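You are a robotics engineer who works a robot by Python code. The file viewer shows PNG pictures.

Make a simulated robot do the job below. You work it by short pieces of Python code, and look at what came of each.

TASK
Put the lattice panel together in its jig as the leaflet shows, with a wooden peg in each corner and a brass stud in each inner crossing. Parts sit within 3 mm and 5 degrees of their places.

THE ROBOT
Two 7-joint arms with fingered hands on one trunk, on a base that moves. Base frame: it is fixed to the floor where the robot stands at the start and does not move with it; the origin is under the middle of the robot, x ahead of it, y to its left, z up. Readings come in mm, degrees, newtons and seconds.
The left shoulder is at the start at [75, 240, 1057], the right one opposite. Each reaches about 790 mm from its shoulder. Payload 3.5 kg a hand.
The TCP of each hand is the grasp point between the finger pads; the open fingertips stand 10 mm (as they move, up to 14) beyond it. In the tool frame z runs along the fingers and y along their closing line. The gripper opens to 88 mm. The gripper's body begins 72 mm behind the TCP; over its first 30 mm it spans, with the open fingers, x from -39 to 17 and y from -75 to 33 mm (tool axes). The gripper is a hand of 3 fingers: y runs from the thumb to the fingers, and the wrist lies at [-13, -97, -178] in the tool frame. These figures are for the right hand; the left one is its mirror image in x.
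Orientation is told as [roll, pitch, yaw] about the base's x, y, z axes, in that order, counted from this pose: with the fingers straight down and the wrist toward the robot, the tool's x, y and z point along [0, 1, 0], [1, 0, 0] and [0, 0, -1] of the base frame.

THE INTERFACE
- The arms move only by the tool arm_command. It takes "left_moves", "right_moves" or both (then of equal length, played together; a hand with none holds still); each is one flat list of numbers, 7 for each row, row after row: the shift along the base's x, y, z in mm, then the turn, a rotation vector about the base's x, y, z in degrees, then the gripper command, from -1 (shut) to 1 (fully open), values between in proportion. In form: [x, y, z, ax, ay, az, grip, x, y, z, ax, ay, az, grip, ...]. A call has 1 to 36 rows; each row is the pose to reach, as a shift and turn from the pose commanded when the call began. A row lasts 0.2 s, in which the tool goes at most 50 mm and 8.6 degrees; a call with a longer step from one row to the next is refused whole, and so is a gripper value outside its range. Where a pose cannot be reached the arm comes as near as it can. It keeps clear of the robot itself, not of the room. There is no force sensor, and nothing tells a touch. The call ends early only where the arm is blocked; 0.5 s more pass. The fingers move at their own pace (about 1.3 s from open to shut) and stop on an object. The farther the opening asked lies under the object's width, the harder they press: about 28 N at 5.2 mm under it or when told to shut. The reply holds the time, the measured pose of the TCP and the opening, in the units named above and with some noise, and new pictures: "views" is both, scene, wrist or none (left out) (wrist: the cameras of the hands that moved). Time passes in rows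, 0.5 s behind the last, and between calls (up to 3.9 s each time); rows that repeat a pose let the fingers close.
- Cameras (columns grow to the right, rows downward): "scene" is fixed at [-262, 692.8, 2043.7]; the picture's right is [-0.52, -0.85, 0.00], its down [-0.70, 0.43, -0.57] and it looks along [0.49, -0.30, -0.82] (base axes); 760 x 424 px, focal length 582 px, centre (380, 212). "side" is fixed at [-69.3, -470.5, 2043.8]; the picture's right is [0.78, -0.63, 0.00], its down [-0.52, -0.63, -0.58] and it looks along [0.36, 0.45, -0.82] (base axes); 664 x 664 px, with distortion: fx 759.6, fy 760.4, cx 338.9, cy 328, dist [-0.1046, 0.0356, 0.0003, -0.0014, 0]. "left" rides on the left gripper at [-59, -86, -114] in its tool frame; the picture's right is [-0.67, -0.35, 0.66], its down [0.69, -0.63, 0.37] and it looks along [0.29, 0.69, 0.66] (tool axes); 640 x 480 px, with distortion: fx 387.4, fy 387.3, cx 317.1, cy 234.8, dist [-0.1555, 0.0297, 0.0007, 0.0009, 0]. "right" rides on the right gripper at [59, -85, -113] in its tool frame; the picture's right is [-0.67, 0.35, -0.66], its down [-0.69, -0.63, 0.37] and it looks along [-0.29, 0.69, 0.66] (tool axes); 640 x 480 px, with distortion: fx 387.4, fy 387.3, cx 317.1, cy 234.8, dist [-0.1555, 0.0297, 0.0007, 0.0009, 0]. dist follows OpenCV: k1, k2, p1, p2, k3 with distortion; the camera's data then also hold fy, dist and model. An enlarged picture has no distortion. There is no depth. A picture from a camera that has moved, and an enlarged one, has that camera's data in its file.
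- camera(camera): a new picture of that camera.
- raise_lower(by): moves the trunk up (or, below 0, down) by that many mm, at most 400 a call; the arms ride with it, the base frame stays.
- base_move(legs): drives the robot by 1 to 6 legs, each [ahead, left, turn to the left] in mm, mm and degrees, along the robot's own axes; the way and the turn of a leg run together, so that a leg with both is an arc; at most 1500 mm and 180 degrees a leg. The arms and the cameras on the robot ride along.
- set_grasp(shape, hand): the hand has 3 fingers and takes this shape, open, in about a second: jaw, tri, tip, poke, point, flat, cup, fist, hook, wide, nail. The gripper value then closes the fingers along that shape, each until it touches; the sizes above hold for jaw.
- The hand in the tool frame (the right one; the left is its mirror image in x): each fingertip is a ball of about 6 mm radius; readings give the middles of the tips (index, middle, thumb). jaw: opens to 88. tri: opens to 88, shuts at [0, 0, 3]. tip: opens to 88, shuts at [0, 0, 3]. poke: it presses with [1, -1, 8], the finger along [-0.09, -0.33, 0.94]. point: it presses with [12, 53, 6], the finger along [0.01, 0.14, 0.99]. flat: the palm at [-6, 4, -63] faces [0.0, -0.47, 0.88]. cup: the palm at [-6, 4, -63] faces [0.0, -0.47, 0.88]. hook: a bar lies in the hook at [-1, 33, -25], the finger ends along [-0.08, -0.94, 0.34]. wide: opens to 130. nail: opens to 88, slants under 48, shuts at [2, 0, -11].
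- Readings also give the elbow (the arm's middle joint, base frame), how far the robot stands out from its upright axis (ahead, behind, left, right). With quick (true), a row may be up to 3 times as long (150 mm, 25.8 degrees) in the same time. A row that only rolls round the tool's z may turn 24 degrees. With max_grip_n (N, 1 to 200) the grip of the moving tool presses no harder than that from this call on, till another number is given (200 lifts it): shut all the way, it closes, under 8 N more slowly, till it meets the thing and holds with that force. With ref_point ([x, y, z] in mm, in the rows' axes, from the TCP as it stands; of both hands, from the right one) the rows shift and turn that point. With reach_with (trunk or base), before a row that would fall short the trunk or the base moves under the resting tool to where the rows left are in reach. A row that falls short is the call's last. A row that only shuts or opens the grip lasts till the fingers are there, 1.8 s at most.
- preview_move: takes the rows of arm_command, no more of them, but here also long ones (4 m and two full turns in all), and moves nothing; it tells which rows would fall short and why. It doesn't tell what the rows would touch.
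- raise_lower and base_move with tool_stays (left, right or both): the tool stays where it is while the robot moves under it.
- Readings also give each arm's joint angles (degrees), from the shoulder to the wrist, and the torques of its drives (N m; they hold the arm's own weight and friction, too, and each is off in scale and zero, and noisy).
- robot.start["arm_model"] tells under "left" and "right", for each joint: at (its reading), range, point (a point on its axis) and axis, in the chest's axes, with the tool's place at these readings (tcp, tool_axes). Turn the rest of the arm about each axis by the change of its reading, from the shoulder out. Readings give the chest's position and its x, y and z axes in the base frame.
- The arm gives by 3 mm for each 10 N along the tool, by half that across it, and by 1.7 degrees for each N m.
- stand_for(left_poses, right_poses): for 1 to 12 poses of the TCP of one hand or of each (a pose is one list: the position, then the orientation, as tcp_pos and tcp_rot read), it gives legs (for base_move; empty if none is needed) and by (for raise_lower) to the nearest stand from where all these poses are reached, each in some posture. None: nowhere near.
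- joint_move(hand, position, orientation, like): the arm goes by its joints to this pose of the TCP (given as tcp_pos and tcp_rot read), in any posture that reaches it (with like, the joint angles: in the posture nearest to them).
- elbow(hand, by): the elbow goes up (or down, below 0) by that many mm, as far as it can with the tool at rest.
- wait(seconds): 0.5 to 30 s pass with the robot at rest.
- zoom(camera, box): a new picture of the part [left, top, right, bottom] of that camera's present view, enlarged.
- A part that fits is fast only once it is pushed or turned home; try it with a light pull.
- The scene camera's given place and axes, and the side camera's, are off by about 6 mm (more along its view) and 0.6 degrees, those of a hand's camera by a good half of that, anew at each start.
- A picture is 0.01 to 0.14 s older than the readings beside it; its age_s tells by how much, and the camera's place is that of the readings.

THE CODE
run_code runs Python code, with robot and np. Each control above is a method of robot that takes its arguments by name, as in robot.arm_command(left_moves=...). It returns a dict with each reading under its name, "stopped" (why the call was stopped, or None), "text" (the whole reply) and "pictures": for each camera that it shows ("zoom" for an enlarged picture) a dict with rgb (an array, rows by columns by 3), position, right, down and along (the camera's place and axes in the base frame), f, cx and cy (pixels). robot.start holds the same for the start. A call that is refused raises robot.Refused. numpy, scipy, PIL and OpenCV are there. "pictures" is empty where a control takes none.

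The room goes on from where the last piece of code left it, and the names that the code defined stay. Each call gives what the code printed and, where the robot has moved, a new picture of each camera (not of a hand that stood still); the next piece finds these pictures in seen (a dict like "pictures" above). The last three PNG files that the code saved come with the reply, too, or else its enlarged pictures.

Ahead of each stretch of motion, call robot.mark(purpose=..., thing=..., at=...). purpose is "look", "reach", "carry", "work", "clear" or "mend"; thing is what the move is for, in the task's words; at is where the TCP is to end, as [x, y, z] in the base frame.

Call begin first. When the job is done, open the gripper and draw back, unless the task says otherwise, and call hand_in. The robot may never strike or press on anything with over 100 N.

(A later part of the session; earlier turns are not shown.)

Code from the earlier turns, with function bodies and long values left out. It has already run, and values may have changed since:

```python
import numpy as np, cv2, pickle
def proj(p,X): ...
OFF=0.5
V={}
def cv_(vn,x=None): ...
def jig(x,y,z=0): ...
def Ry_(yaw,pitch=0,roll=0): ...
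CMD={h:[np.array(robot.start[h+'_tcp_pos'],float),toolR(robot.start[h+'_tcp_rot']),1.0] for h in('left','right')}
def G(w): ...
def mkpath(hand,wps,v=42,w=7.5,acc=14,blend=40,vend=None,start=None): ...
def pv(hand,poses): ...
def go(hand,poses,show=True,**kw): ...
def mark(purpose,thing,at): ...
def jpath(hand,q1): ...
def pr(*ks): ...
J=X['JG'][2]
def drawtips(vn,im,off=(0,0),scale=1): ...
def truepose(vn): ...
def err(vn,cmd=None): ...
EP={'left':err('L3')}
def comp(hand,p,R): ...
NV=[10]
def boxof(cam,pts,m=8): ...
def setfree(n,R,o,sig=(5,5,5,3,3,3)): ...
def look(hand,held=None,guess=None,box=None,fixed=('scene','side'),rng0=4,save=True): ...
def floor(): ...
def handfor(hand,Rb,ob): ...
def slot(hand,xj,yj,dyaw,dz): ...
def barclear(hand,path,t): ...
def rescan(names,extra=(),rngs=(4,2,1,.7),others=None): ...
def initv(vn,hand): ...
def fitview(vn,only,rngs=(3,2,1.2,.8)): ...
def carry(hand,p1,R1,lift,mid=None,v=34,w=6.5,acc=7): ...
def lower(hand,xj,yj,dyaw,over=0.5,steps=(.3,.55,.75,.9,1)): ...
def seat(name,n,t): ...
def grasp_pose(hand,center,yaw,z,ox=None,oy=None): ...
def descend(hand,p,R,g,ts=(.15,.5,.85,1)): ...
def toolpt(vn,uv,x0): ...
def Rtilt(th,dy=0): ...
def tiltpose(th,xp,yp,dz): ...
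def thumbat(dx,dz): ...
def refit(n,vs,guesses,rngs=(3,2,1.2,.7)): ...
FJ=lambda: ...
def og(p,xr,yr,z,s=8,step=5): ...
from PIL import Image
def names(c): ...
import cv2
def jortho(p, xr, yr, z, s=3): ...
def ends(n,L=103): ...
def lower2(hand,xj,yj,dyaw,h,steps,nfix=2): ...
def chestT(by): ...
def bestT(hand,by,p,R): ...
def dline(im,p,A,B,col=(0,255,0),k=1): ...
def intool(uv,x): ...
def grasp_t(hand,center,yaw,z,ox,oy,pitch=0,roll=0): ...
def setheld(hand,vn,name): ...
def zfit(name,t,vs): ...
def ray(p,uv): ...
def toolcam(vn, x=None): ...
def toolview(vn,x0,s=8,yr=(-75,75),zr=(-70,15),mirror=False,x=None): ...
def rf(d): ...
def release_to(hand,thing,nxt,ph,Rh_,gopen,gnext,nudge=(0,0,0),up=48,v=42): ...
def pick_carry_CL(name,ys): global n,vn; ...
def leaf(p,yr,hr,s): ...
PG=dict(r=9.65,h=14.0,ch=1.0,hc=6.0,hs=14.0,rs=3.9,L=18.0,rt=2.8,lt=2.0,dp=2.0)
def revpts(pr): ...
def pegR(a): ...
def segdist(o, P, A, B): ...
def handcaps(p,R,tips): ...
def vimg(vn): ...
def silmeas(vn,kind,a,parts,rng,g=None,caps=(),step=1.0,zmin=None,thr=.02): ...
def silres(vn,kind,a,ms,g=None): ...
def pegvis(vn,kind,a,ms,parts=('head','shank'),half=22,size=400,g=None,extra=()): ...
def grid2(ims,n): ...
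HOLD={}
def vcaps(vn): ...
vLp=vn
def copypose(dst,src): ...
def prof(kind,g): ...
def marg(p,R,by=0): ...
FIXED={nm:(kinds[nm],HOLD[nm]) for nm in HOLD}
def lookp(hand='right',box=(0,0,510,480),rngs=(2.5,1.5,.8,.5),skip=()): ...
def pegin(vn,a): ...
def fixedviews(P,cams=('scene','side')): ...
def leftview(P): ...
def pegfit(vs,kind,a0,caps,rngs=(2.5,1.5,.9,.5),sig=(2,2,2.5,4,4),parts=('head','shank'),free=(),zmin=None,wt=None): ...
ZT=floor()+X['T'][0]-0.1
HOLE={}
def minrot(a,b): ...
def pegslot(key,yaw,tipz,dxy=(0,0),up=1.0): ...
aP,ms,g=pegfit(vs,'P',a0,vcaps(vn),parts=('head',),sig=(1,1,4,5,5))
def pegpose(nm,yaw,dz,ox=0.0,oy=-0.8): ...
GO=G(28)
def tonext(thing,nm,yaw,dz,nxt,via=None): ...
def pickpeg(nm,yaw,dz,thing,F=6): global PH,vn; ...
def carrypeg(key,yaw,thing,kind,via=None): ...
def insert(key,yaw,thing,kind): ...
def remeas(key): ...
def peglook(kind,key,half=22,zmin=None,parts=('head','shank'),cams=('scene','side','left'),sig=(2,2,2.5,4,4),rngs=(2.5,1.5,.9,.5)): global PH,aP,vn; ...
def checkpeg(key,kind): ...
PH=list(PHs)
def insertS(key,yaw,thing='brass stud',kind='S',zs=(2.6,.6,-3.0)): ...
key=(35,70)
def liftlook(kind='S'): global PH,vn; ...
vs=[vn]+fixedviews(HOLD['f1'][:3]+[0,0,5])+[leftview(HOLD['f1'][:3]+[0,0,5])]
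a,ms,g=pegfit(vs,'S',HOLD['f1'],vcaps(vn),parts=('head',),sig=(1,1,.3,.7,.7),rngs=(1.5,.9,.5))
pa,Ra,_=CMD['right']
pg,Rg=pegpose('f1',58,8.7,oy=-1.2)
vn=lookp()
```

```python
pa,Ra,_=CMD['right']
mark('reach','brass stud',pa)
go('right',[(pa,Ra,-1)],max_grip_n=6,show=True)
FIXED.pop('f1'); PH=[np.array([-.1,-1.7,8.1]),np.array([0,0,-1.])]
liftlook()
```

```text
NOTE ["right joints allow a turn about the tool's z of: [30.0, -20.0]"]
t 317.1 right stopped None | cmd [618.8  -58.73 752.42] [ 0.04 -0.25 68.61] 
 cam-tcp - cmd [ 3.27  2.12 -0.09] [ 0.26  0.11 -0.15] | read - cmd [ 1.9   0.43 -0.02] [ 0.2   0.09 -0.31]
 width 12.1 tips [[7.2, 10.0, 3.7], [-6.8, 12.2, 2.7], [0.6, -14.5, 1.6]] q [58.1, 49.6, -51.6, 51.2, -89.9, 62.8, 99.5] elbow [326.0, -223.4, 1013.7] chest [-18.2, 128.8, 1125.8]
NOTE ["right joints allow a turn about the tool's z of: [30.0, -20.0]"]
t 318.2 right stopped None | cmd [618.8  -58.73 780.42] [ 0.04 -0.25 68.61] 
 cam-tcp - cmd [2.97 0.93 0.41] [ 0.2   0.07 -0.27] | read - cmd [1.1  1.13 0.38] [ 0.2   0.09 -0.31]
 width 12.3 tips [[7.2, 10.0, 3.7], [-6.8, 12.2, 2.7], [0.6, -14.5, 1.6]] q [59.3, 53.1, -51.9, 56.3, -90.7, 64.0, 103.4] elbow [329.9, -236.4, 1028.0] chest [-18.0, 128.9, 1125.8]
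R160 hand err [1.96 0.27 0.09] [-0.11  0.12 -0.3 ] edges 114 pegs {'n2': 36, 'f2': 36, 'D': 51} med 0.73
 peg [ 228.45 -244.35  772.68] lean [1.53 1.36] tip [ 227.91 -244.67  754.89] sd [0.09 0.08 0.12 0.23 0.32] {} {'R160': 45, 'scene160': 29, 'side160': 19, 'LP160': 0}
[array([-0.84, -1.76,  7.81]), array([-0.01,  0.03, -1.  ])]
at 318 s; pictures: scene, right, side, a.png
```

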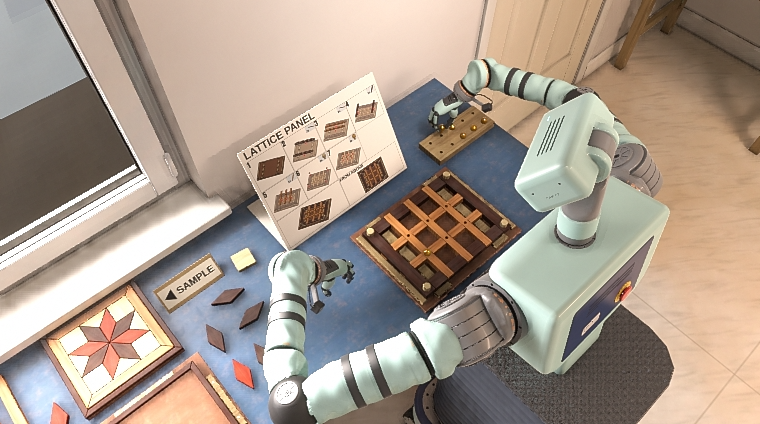

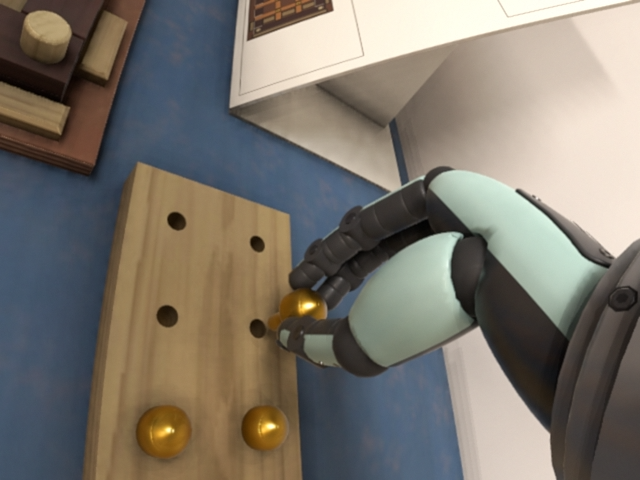

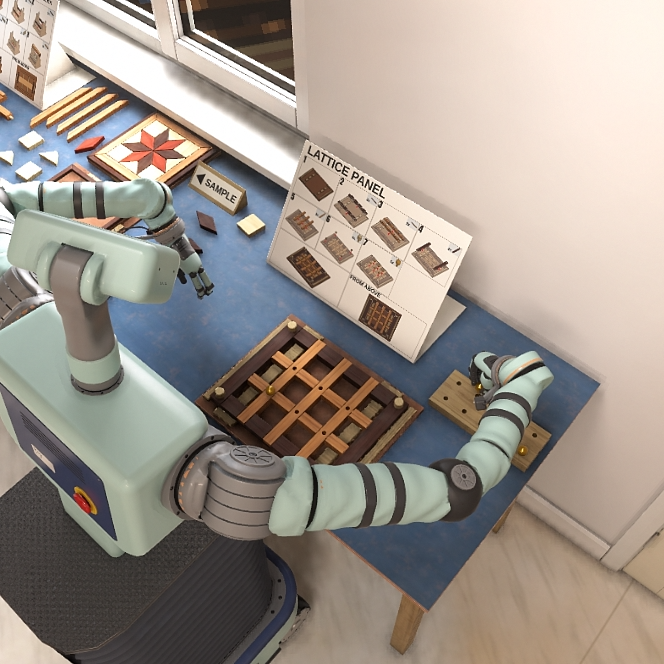

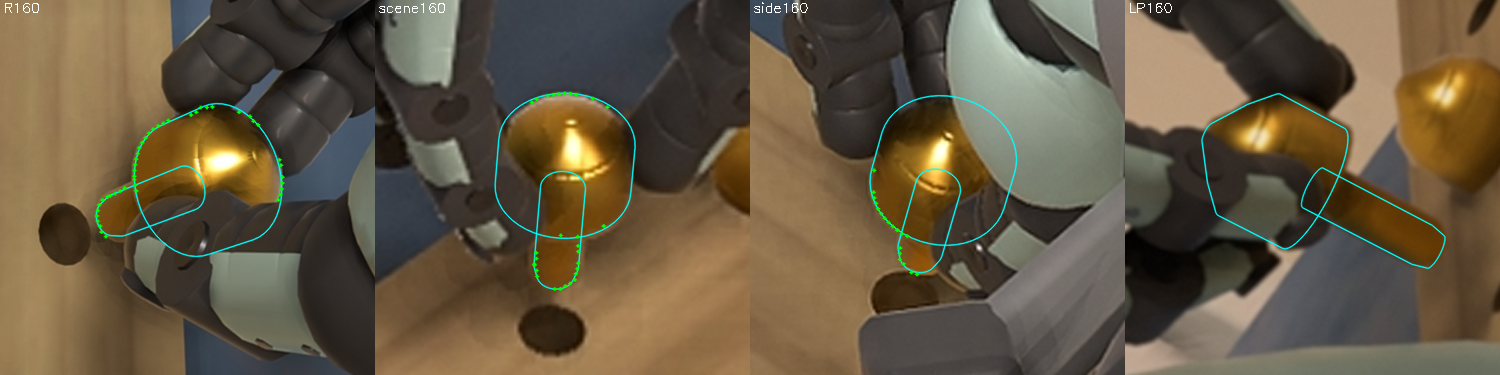

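```python
def carryS(key,yaw,via=None,zc=803):
    pa,Ra,_=CMD['right']
    EP['right']=(np.array([1.0,.4,.6]),np.array([-.05,.1,0]))
    p1,R1=pegslot(key,yaw,4.5,up=.5)
    wp=[(np.r_[pa[:2],zc],Ra,-1,14)]+([(np.r_[via[0][:2],zc],via[1],-1,60)] if via else [])+[(np.r_[p1[:2],zc],R1,-1,14),(p1+[0,0,1.2],R1,-1)]
    path=mkpath('right',wp,v=42,acc=11)+[(p1,R1,-1)]
    ok=pv('right',path); print(ok,len(path)); assert ok=='every row is in reach'
    mark('carry','brass stud',p1)
    go('right',path)
    return peglook('S',key,half=26)
yaw=92; d=carryS(key,yaw,via=(jig(150,-110,0),Ry_(J+72)))
import shutil; shutil.copy('b.png','a.png')
if np.hypot(*d[:2])<2 and 2.8<d[2]<6.5 and np.hypot(*aP[3:])<4.5: print(insertS(key,yaw,zs=(3.2,1.8,0,-3.0) if np.hypot(*d[:2])>.9 else (2.6,.6,-3.0)))
```

```text
every row is in reach 15
NOTE ["right joints allow a turn about the tool's z of: [30.0, -280.0]"]
t 322.3 right stopped None | cmd [371.71 214.25 783.71] [ -0.51  -0.99 102.52] 
 cam-tcp - cmd [3.09 0.89 0.8 ] [ 0.09  0.24 -0.02] | read - cmd [ 1.29 -0.35 -0.61] [ 0.04  0.32 -0.21]
 width 14.2 tips [[7.5, 9.8, 3.2], [-7.1, 10.7, 1.4], [-0.2, -14.5, 1.8]] q [62.8, 37.9, -67.2, 99.9, -117.7, 59.3, 138.1] elbow [342.1, -160.3, 992.8] chest [-18.5, 129.0, 1127.8]
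R161 hand err [ 1.03  0.24 -0.3 ] [ 0.03  0.26 -0.1 ] edges 644 pegs {'A': 39, 'E': 31} med 0.6
 hole in hand view [-0.04  0.2 ] 4.28 0.038
 peg [ 35.87  69.06 775.6 ] lean [ 1.12 -1.89] tip [ 35.63  69.7  757.82] sd [0.04 0.07 0.08 0.24 0.31] {} {'R161': 38, 'scene161': 13, 'side161': 26, 'LP161': 20}
 in hand [-1.18 -2.07  7.77] [-0.02 -0.02 -1.  ] | tip-hole [0.16 0.32 3.65] head-hole [ 0.51 -0.27 21.43]
NOTE ["right joints allow a turn about the tool's z of: [30.0, -280.0]"]
R162 hand err [ 1.08 -0.19  0.53] [-0.17  0.01 -0.2 ] edges 653 pegs {'A': 44, 'E': 35} med 0.64
 peg [ 35.24  69.34 770.28] lean [ 2.42 -5.02] tip [ 34.78  71.01 752.57] sd [0.05 0.12 0.15 0.36 0.65] {} {'R162': 39, 'scene162': 10, 'side162': 19, 'LP162': 8}
 in hand [-0.93 -1.79  7.3 ] [-0.04 -0.11 -0.99] | tip-hole [-0.91  1.45 -1.61] head-hole [-0.16 -0.1  16.11]
NOT IN
False
at 323 s; pictures: scene, right, side, a.png, b.png
```

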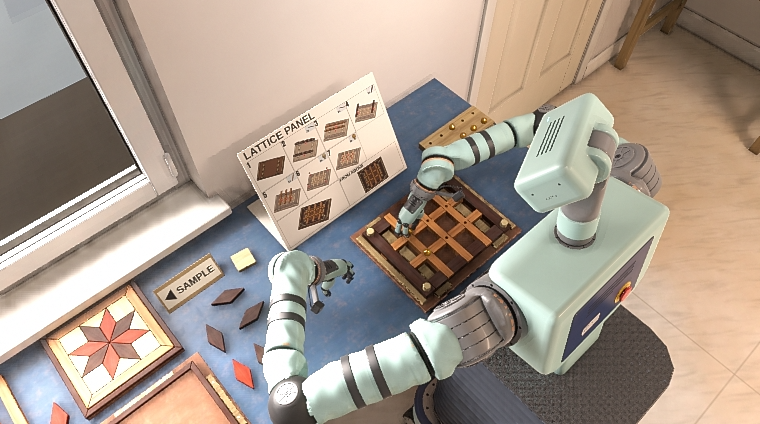

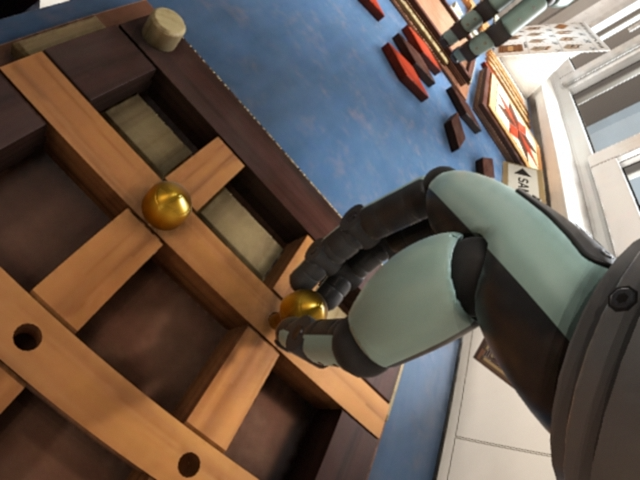

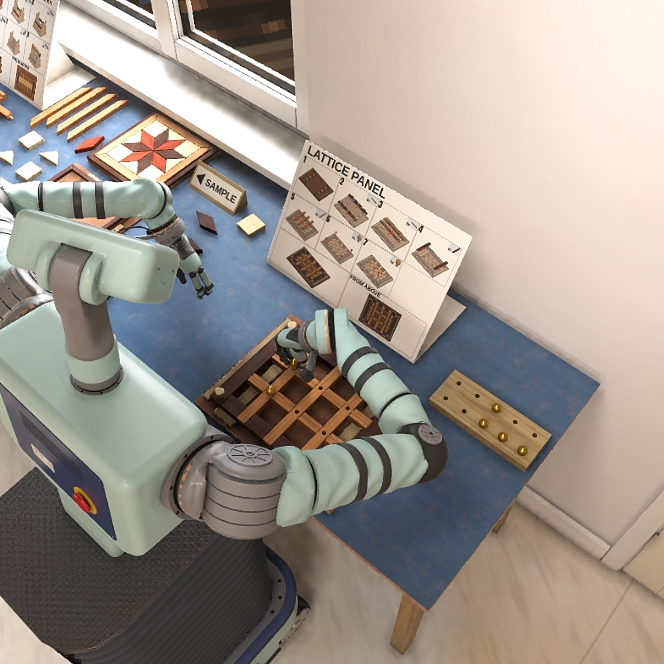

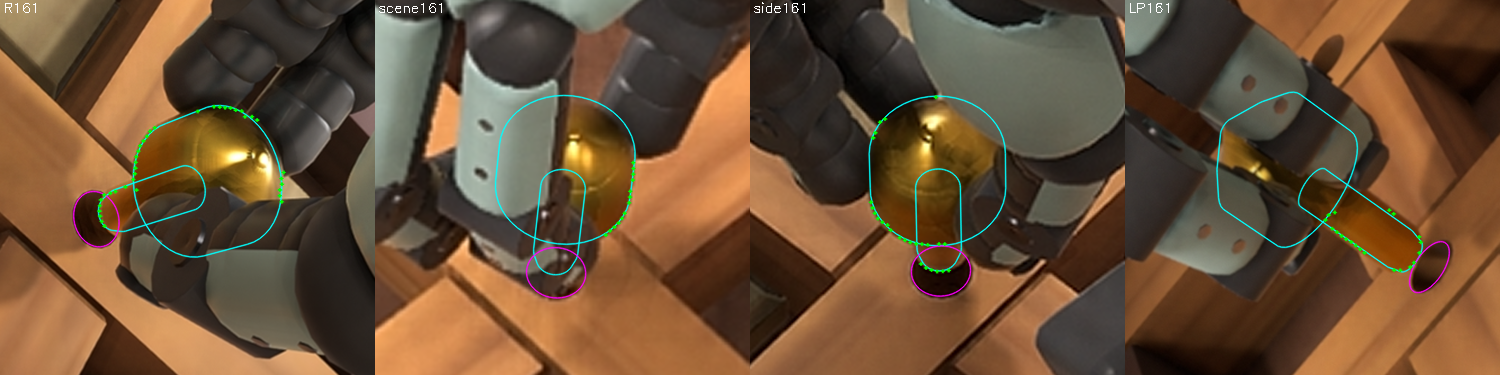

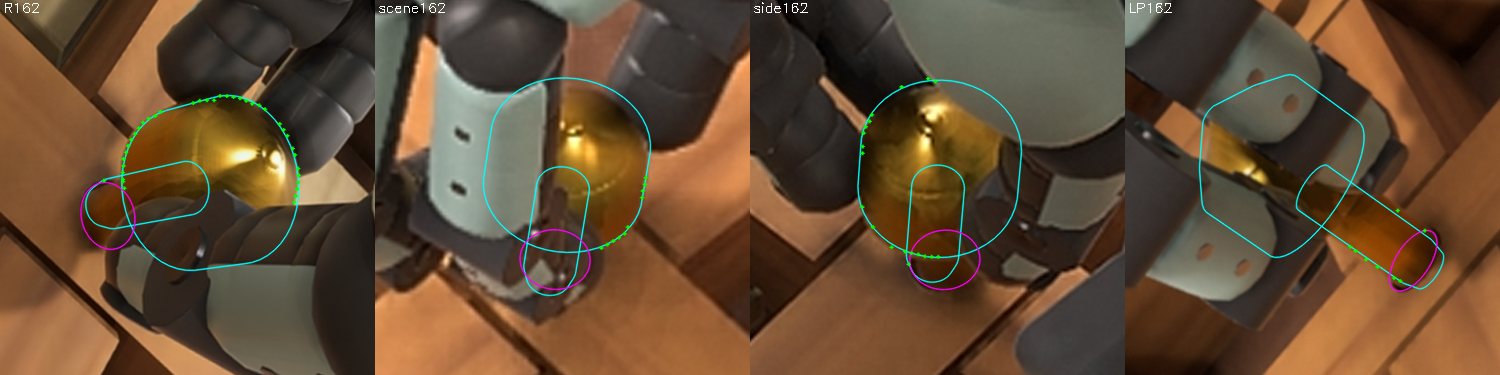

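```python
def rawcrop(vn,P,half=14,size=500):
    c=cv_(vn); scl=c['f']/((P-c['position'])@np.array(c['along'])); q0=proj(c,P); k=size/(2*half*scl)
    M=np.array([[k,0,size/2-(q0[0]-OFF)*k],[0,k,size/2-(q0[1]-OFF)*k]]); im=cv2.warpAffine(V[vn]['rgb'],M,(size,size),flags=cv2.INTER_CUBIC)
    return (255*(im/255.)**.6).astype(np.uint8)
Image.fromarray(grid2([rawcrop(v,HOLE[key]+[0,0,3]) for v in ['R162','side162','LP162']],3)).save('a.png')
```

```text
at 323 s; pictures: a.png
```

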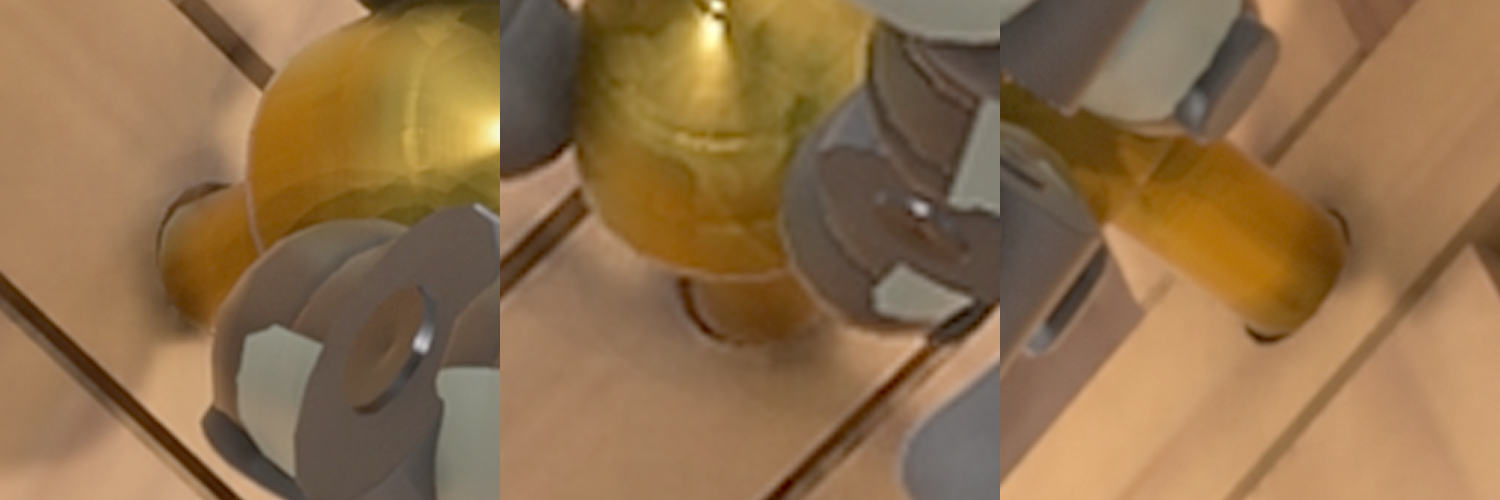

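```python
PG['rs']=3.5; PG['rt']=2.7
def finishS(key):
    pa,Ra,_=CMD['right']; h=aP[2]-ZT; dxy=-.6*(aP[:2]-HOLE[key][:2])
    path=[(pa+np.r_[dxy,-(h+.2)*t],Ra,-1) for t in(.18,.48,.78,.95,1)]
    mark('carry','brass stud',path[-1][0])
    go('right',path)
    PH[1]=np.array([-.02,0,-1.])/np.hypot(.02,1)
    d=peglook('S',key,zmin=ZT-1,parts=('head',),rngs=(3,1.5,.9,.5),sig=(1,1,4,1,1))
    return aP[2]-ZT<1.8
print(finishS(key))
```

```text
NOTE ["right joints allow a turn about the tool's z of: [30.0, -280.0]"]
t 324.5 right stopped None | cmd [371.3  214.72 760.69] [ -0.91   0.79 102.6 ] 
 cam-tcp - cmd [3.35 1.28 1.41] [-0.07 -0.04 -0.21] | read - cmd [ 2.1  -1.12  1.91] [-0.11 -0.01 -0.2 ]
 width 14.2 tips [[7.5, 9.8, 3.2], [-6.1, 11.3, 2.8], [1.1, -14.7, 1.8]] q [62.3, 36.1, -69.0, 97.5, -120.2, 58.7, 138.3] elbow [339.4, -152.2, 987.7] chest [-18.7, 129.0, 1127.8]
R163 hand err [ 1.66 -0.16  1.18] [-0.15  0.03 -0.2 ] edges 563 pegs {'A': 40, 'E': 24} med 0.65
 peg [ 35.72  68.76 754.92] lean [ 2.02 -1.32] tip [ 35.18  69.28 737.13] sd [0.1  0.19 0.21 0.7  0.78] {} {'R163': 33, 'scene163': 7, 'side163': 20, 'LP163': 0}
 in hand [-0.72 -2.34  7.  ] [-0.04 -0.05 -1.  ] | tip-hole [ -0.21  -0.18 -17.04] head-hole [ 0.42 -0.59  0.74]
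True
at 325 s; pictures: scene, right, side, b.png
```

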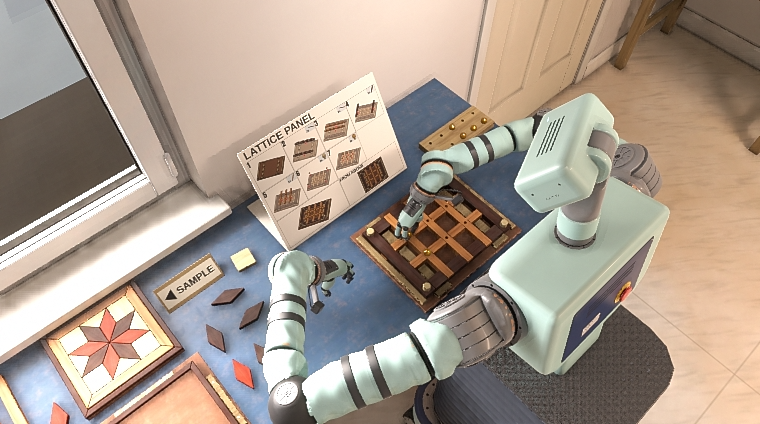

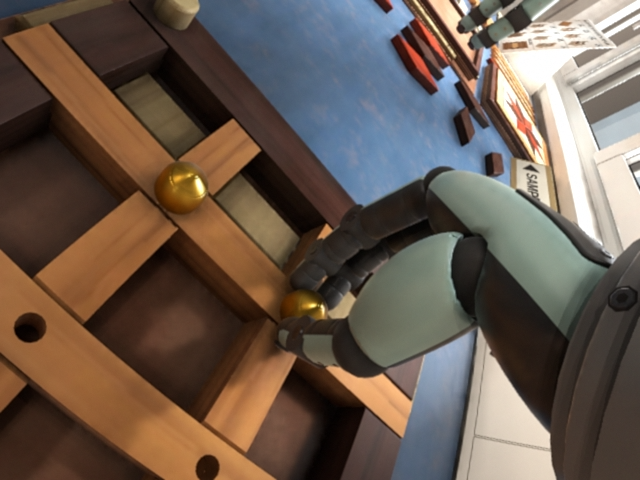

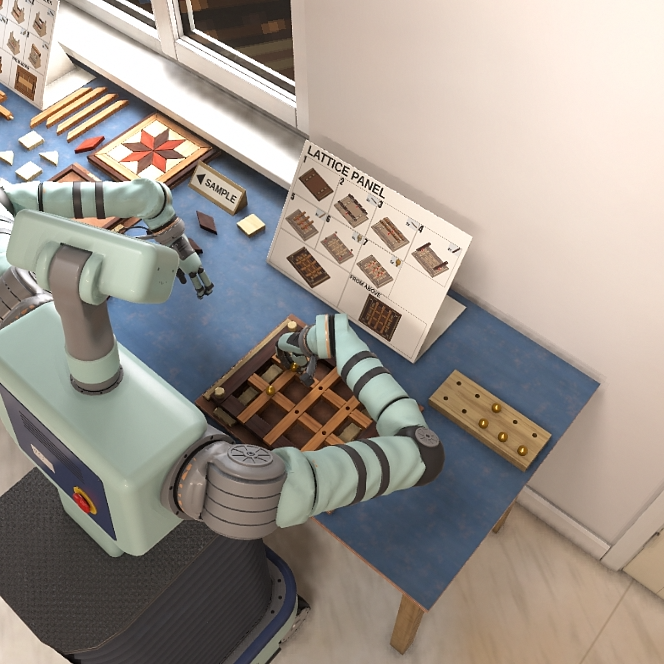

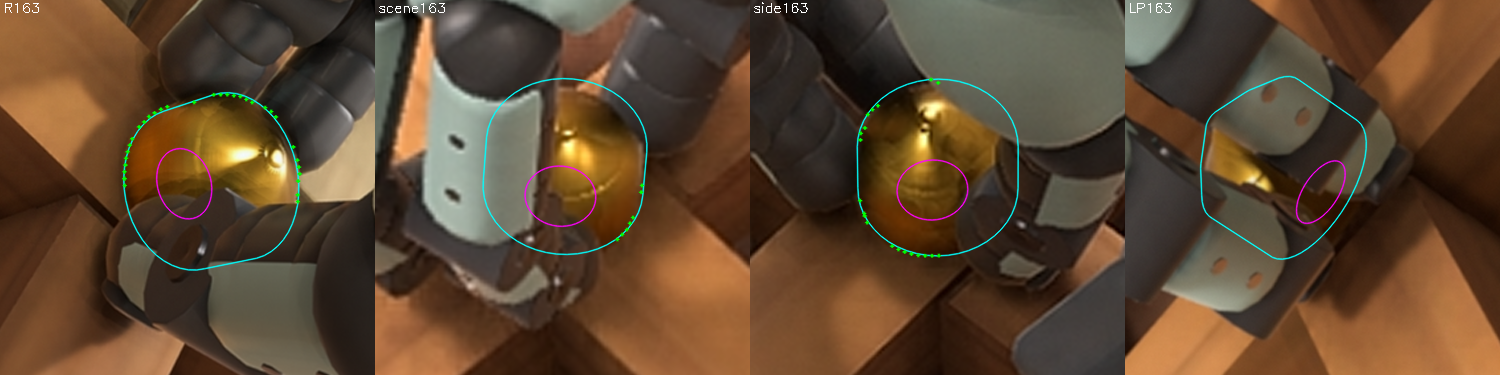

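```python
def refit(nm):
    NV[0]+=1; vs=fixedviews(HOLD[nm][:3]+[0,0,5])
    a,ms,g=pegfit(vs,'S',HOLD[nm],[],parts=('head',),sig=(.7,.7,.2,.5,.5),rngs=(1.5,.9,.5))
    return a,vs,ms
ims=[]
for nm in ['f2','n2','n3','n4']:
    a,vs,ms=refit(nm); print(nm,(a[:3]-HOLD[nm][:3]).round(2))
    ims+=[pegvis(v,'S',a,ms[v],['head'],half=18,size=300) for v in vs]
    if np.hypot(*(a[:2]-HOLD[nm][:2]))<1.2 and min(len(m) for m in ms.values())>20: HOLD[nm][:2]=a[:2]; FIXED[nm]=('S',HOLD[nm])
Image.fromarray(grid2(ims,4)).save('b.png')
def lowerS(nm,yaw,dz=8.6):
    global vn
    pg,Rg=pegpose(nm,yaw,dz,oy=-1.2)
    mark('reach','brass stud',pg)
    go('right',descend('right',pg,Rg,GO,ts=(.25,.65,.92,1)))
    vn=lookp(); q=pegin(vn,HOLD[nm])[0]; print('in tool',q)
    return q
vn=tonext('brass stud','f2',48,8.6,'brass stud',via=(jig(150,-120,797),Ry_(J+68),GO,60))
a,ims=checkpeg(key,'S'); FIXED['F']=('S',np.r_[a[:2],ZT,0,0])
ims.append(pegvis(vn,'S',HOLD['f2'],V[vn]['ms'].get('f2',[]),['head'],half=30,size=330))
Image.fromarray(grid2(ims,4)).save('a.png')
```

```text
peg [ 227.26 -289.78  743.82] lean [ 0.26 -0.12] tip [ 227.19 -289.73  726.02] sd [0.09 0.06 0.11 0.48 0.46] {} {'scene164': 32, 'side164': 45}
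f2 [-0.    0.04  0.1 ]
 peg [ 182.34 -289.77  743.57] lean [ 0.25 -0.12] tip [ 182.27 -289.72  725.77] sd [0.09 0.06 0.12 0.48 0.47] {} {'scene165': 27, 'side165': 39}
n2 [ 0.03  0.06 -0.15]
 peg [ 182.26 -334.77  743.86] lean [ 0.16 -0.14] tip [ 182.22 -334.72  726.06] sd [0.08 0.06 0.11 0.48 0.47] {} {'scene166': 33, 'side166': 33}
n3 [-0.05  0.01  0.15]
 peg [ 182.26 -379.75  743.76] lean [ 0.06 -0.08] tip [ 182.25 -379.73  725.96] sd [0.09 0.06 0.13 0.49 0.48] {} {'scene167': 17, 'side167': 38}
n4 [-0.04 -0.    0.05]
NOTE ["right joints allow a turn about the tool's z of: [30.0, -280.0]"]
every row is in reach 16
NOTE ["right joints allow a turn about the tool's z of: [30.0, -20.0]"]
t 330.3 right stopped None | cmd [ 626.61 -104.58  767.72] [-0.03 -0.14 58.36] 
 cam-tcp - cmd [3.46 0.32 0.3 ] [-0.1   0.03  0.26] | read - cmd [ 1.19  0.18 -0.02] [0.04 0.13 0.14]
 width 28.6 tips [[6.2, 18.8, 2.7], [-7.2, 18.8, 2.7], [0.5, -20.1, 2.8]] q [55.6, 55.5, -49.4, 55.4, -91.0, 59.5, 109.4] elbow [315.1, -253.8, 1024.0] chest [-18.0, 128.7, 1127.1]
R168 hand err [ 1.61 -0.22  1.76] [-0.48  0.15  0.32] edges 32 pegs {'n2': 40, 'n3': 40, 'f2': 23} med 1.16
peg in tool [ 0.02 -0.35 25.76]
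 peg [ 35.79  68.82 753.61] lean [-1.5  -0.06] tip [ 36.25  68.75 735.82] sd [0.07 0.08 0.07 0.7  0.77] {} {'scene169': 36, 'side169': 48, 'LP169': 70}
 seated? (35, 70) [ 0.48 -0.52 -0.56]
at 330 s; pictures: scene, right, side, b.png, a.png
```

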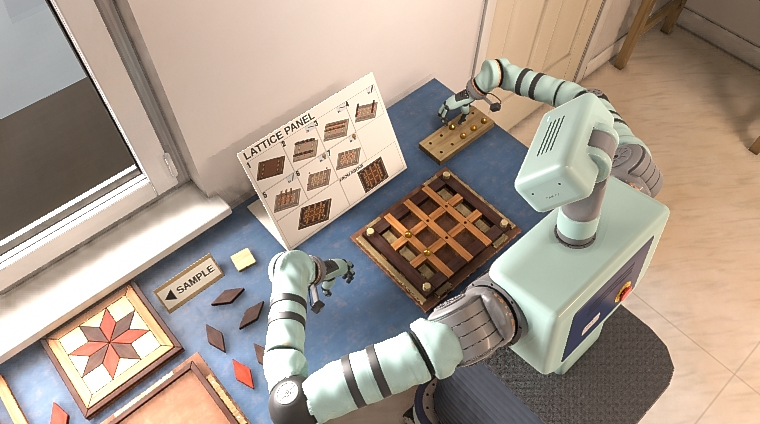

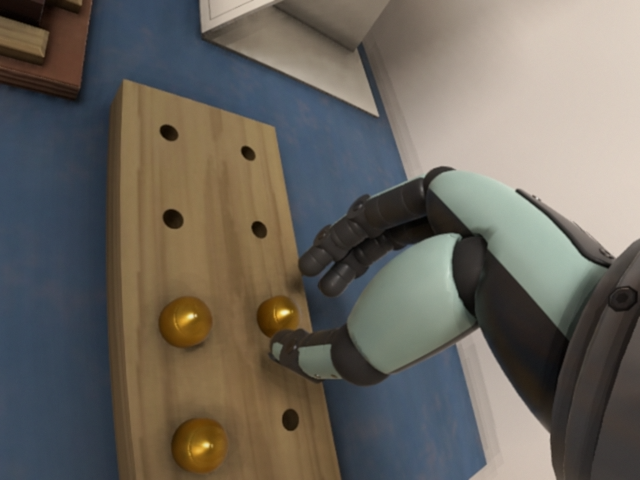

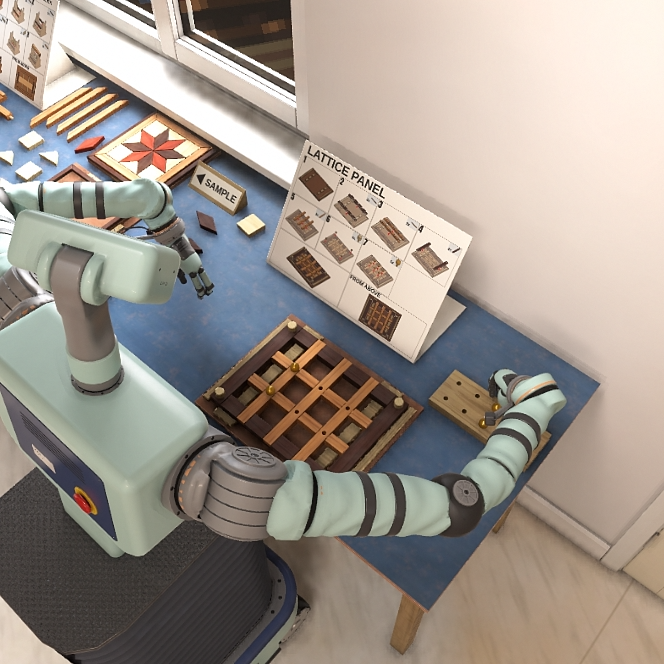

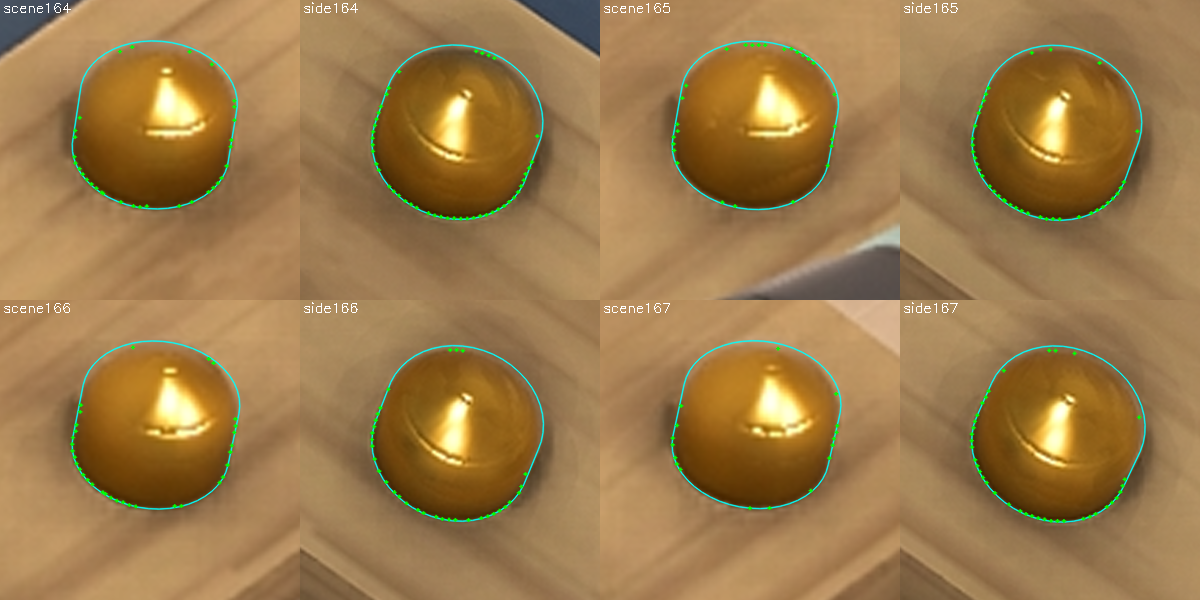

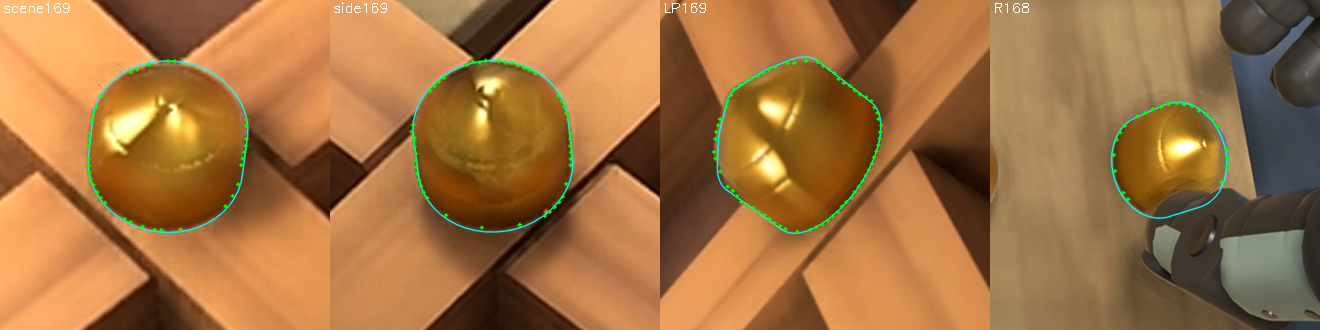

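```python
key=(-35,0); remeas(key)
EP['right']=(np.array([1.5,-.1,.3]),np.array([-.15,.1,.2]))
def closeS(nm):
    global PH
    pa,Ra,_=CMD['right']
    mark('reach','brass stud',pa)
    go('right',[(pa,Ra,-1)],max_grip_n=6,show=False)
    FIXED.pop(nm); PH=[np.array([-.3,-1.7,8.]),np.array([0,0,-1.])]
    liftlook()
q=lowerS('f2',48)
if abs(q[0]+.2)<1.0 and abs(q[1]+1.4)<1.3 and q[2]<8.95: closeS('f2')
else: Image.fromarray(pegvis(vn,'S',HOLD['f2'],V[vn]['ms'].get('f2',[]),['head'],half=30,size=500)).save('a.png')
```

```text
hole scene170 [ 0.11 -0.12] 4.17 0.04 True
 hole side170 [ 0.09 -0.26] 4.26 0.03 True
NOTE ["right joints allow a turn about the tool's z of: [20.0, -20.0]"]
t 331.6 right stopped None | cmd [ 627.12 -104.14  752.02] [-0.01 -0.18 58.31] 
 cam-tcp - cmd [3.2  1.32 1.95] [0.05 0.09 0.22] | read - cmd [ 1.58 -0.06  0.28] [0.04 0.22 0.19]
 width 28.6 tips [[6.2, 18.8, 2.7], [-7.2, 18.8, 2.7], [0.5, -20.1, 2.8]] q [55.2, 53.2, -49.3, 52.0, -90.3, 58.8, 106.9] elbow [316.0, -246.5, 1015.1] chest [-18.0, 128.8, 1127.1]
R171 hand err [ 1.68  0.39 -0.31] [-0.08  0.1   0.17] edges 15 pegs {'n2': 32, 'n3': 32, 'f2': 20} med 0.8
in tool [-0.11 -1.72  7.99]
NOTE ["right joints allow a turn about the tool's z of: [20.0, -20.0]"]
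NOTE ["right joints allow a turn about the tool's z of: [30.0, -20.0]"]
t 334.2 right stopped None | cmd [ 627.12 -104.14  780.02] [-0.01 -0.18 58.31] 
 cam-tcp - cmd [ 1.35  0.49 -0.24] [-0.04 -0.02  0.3 ] | read - cmd [ 0.68 -0.36 -0.22] [-0.01  0.13  0.19]
 width 12.7 tips [[6.2, 8.7, 3.7], [-7.4, 10.8, 2.9], [-0.6, -15.1, 1.5]] q [56.1, 56.8, -49.6, 57.4, -91.3, 59.8, 111.1] elbow [312.8, -256.0, 1028.5] chest [-17.9, 128.7, 1127.1]
R172 hand err [0.21 0.89 0.37] [-0.5  -0.26  0.27] edges 56 pegs {'n2': 39, 'n3': 39, 'D': 12} med 0.98
 peg [ 226.73 -289.68  771.87] lean [0.67 1.61] tip [ 226.43 -290.13  754.08] sd [0.1  0.07 0.13 0.23 0.33] {} {'R172': 35, 'scene172': 21, 'side172': 11, 'LP172': 0}
[array([-1.08, -1.64,  8.53]), array([-0.  ,  0.03, -1.  ])]
at 334 s; pictures: scene, right, side, a.png
```

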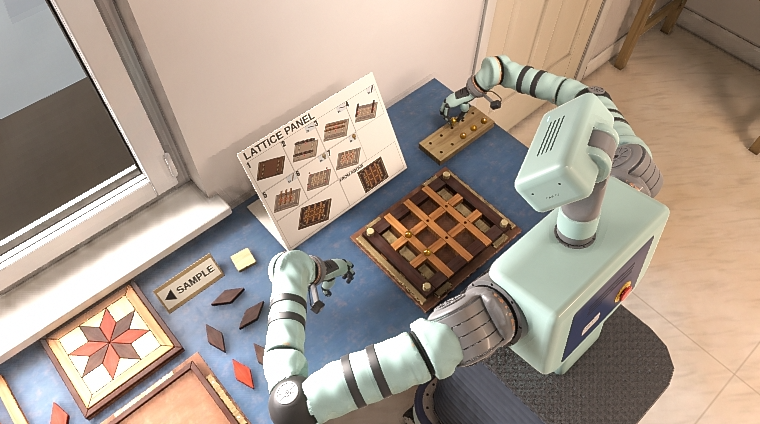

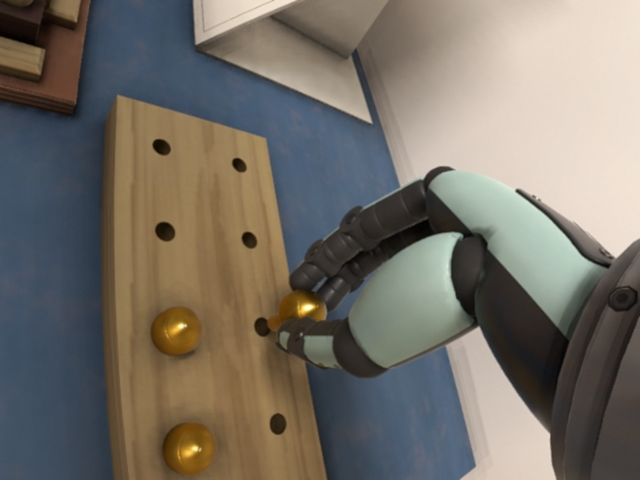

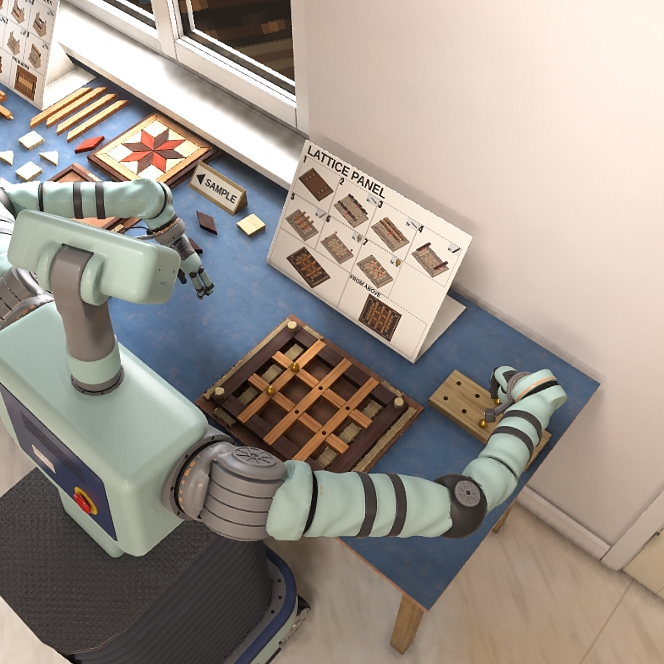

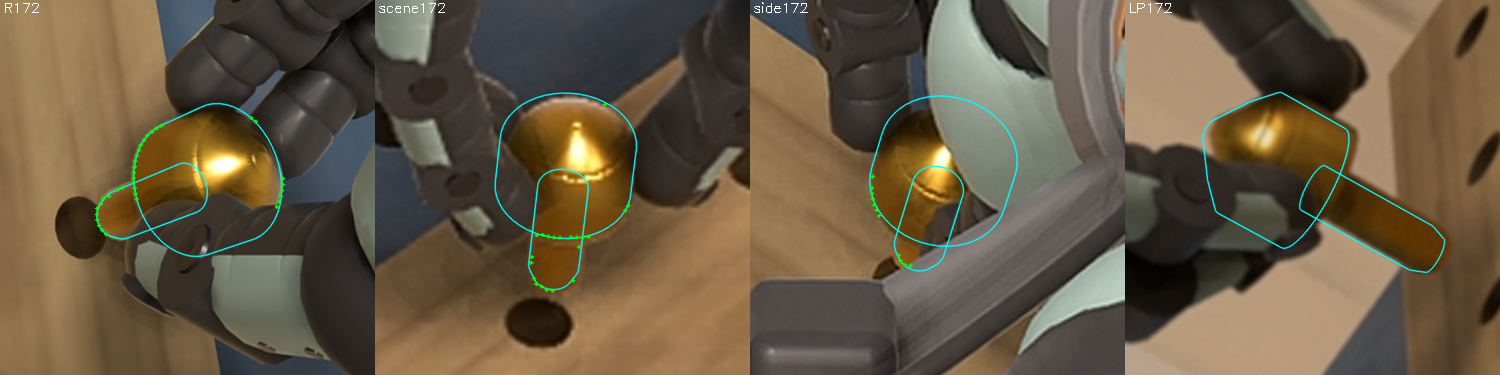

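```python
def insertS(key,yaw,zs=(2.6,.6,-3.4)):
    path=[pegslot(key,yaw,z,up=.6)+(-1,) for z in zs]
    mark('carry','brass stud',path[-1][0]+[0,0,-15])
    go('right',path,show=False)
    z0=PH[0][2]
    d=peglook('S',key,zmin=ZT+.3,rngs=(2,1.3,.9,.5),sig=(1.5,1.5,2.5,.6,.6))
    Image.fromarray(grid2([rawcrop(v,HOLE[key]+[0,0,3],size=375) for v in [vn]+[p+str(NV[0]) for p in('scene','side','LP')]],4)).save('c.png')
    if d[2]>-1.7 or abs(PH[0][2]-z0)>1.3 or np.hypot(*(aP[:2]-HOLE[key][:2]))>1.6: print('NOT IN'); return False
    return finishS(key)
yaw=102; d=carryS(key,yaw,via=(jig(135,-150,0),Ry_(J+68)))
shutil.copy('b.png','a.png')
if np.hypot(*d[:2])<2 and 2.8<d[2]<6.5 and np.hypot(*aP[3:])<4.5: print(insertS(key,yaw,zs=(3.2,1.8,0,-3.4) if np.hypot(*d[:2])>.9 else (2.6,.4,-3.4)))
```

```text
every row is in reach 15
NOTE ["right joints allow a turn about the tool's z of: [40.0, -250.0]"]
t 338.0 right stopped None | cmd [314.67 132.3  784.42] [ -0.23  -0.82 112.51] 
 cam-tcp - cmd [1.33 1.27 1.43] [-0.05  0.04  0.05] | read - cmd [1.93 1.1  0.98] [-0.17 -0.15  0.09]
 width 11.5 tips [[6.2, 8.7, 3.7], [-7.1, 11.8, 4.5], [-0.6, -15.1, 1.5]] q [55.6, 51.3, -66.3, 116.8, -114.9, 61.3, 128.5] elbow [311.4, -238.1, 1000.3] chest [-18.9, 129.3, 1126.9]
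R173 hand err [0.72 1.17 0.68] [-0.14  0.07  0.03] edges 714 pegs {'A': 24} med 0.63
 hole in hand view [0.09 0.49] 4.34 0.063
 peg [-35.85  -0.45 776.94] lean [1.23 3.07] tip [-36.4   -1.32 759.17] sd [0.04 0.07 0.08 0.22 0.27] {} {'R173': 45, 'scene173': 11, 'side173': 33, 'LP173': 28}
 in hand [-0.47 -2.18  8.14] [-0.04  0.05 -1.  ] | tip-hole [-1.16 -1.19  5.  ] head-hole [-0.78 -0.23 22.77]
NOTE ["right joints allow a turn about the tool's z of: [40.0, -250.0]"]
R174 hand err [1.1  0.77 0.73] [-0.24  0.05  0.07] edges 700 pegs {'A': 24} med 0.61
 peg [-34.35  -0.03 768.43] lean [1.68 1.22] tip [-34.93  -0.31 750.64] sd [0.05 0.12 0.14 0.33 0.51] {} {'R174': 26, 'scene174': 7, 'side174': 24, 'LP174': 15}
 in hand [-0.43 -2.28  8.32] [-0.06  0.04 -1.  ] | tip-hole [ 0.09  0.07 -3.53] head-hole [ 0.61  0.45 14.26]
NOTE ["right joints allow a turn about the tool's z of: [40.0, -250.0]"]
t 340.3 right stopped None | cmd [315.1  132.51 761.61] [ -1.57  -1.95 112.51] 
 cam-tcp - cmd [2.11 1.13 0.38] [-0.27  0.04  0.05] | read - cmd [0.7  0.29 0.59] [-0.26 -0.03 -0.11]
 width 11.5 tips [[6.2, 8.7, 3.7], [-7.1, 11.8, 4.5], [-0.6, -15.1, 1.5]] q [52.6, 50.5, -67.0, 114.8, -115.8, 58.0, 126.3] elbow [303.9, -237.6, 990.2] chest [-19.0, 129.3, 1126.9]
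R175 hand err [0.39 0.4  1.04] [-0.33  0.09  0.03] edges 694 pegs {'A': 25} med 0.56
 peg [-35.08  -0.54 753.64] lean [ 1.42 -0.14] tip [-35.5   -0.42 735.84] sd [0.08 0.15 0.16 0.79 0.85] {} {'R175': 22, 'scene175': 9, 'side175': 21, 'LP175': 0}
 in hand [-0.85 -2.46  8.97] [-0.05  0.02 -1.  ] | tip-hole [ -0.45  -0.14 -18.33] head-hole [-0.01 -0.18 -0.53]
True
at 340 s; pictures: scene, right, side, a.png, c.png, b.png
```

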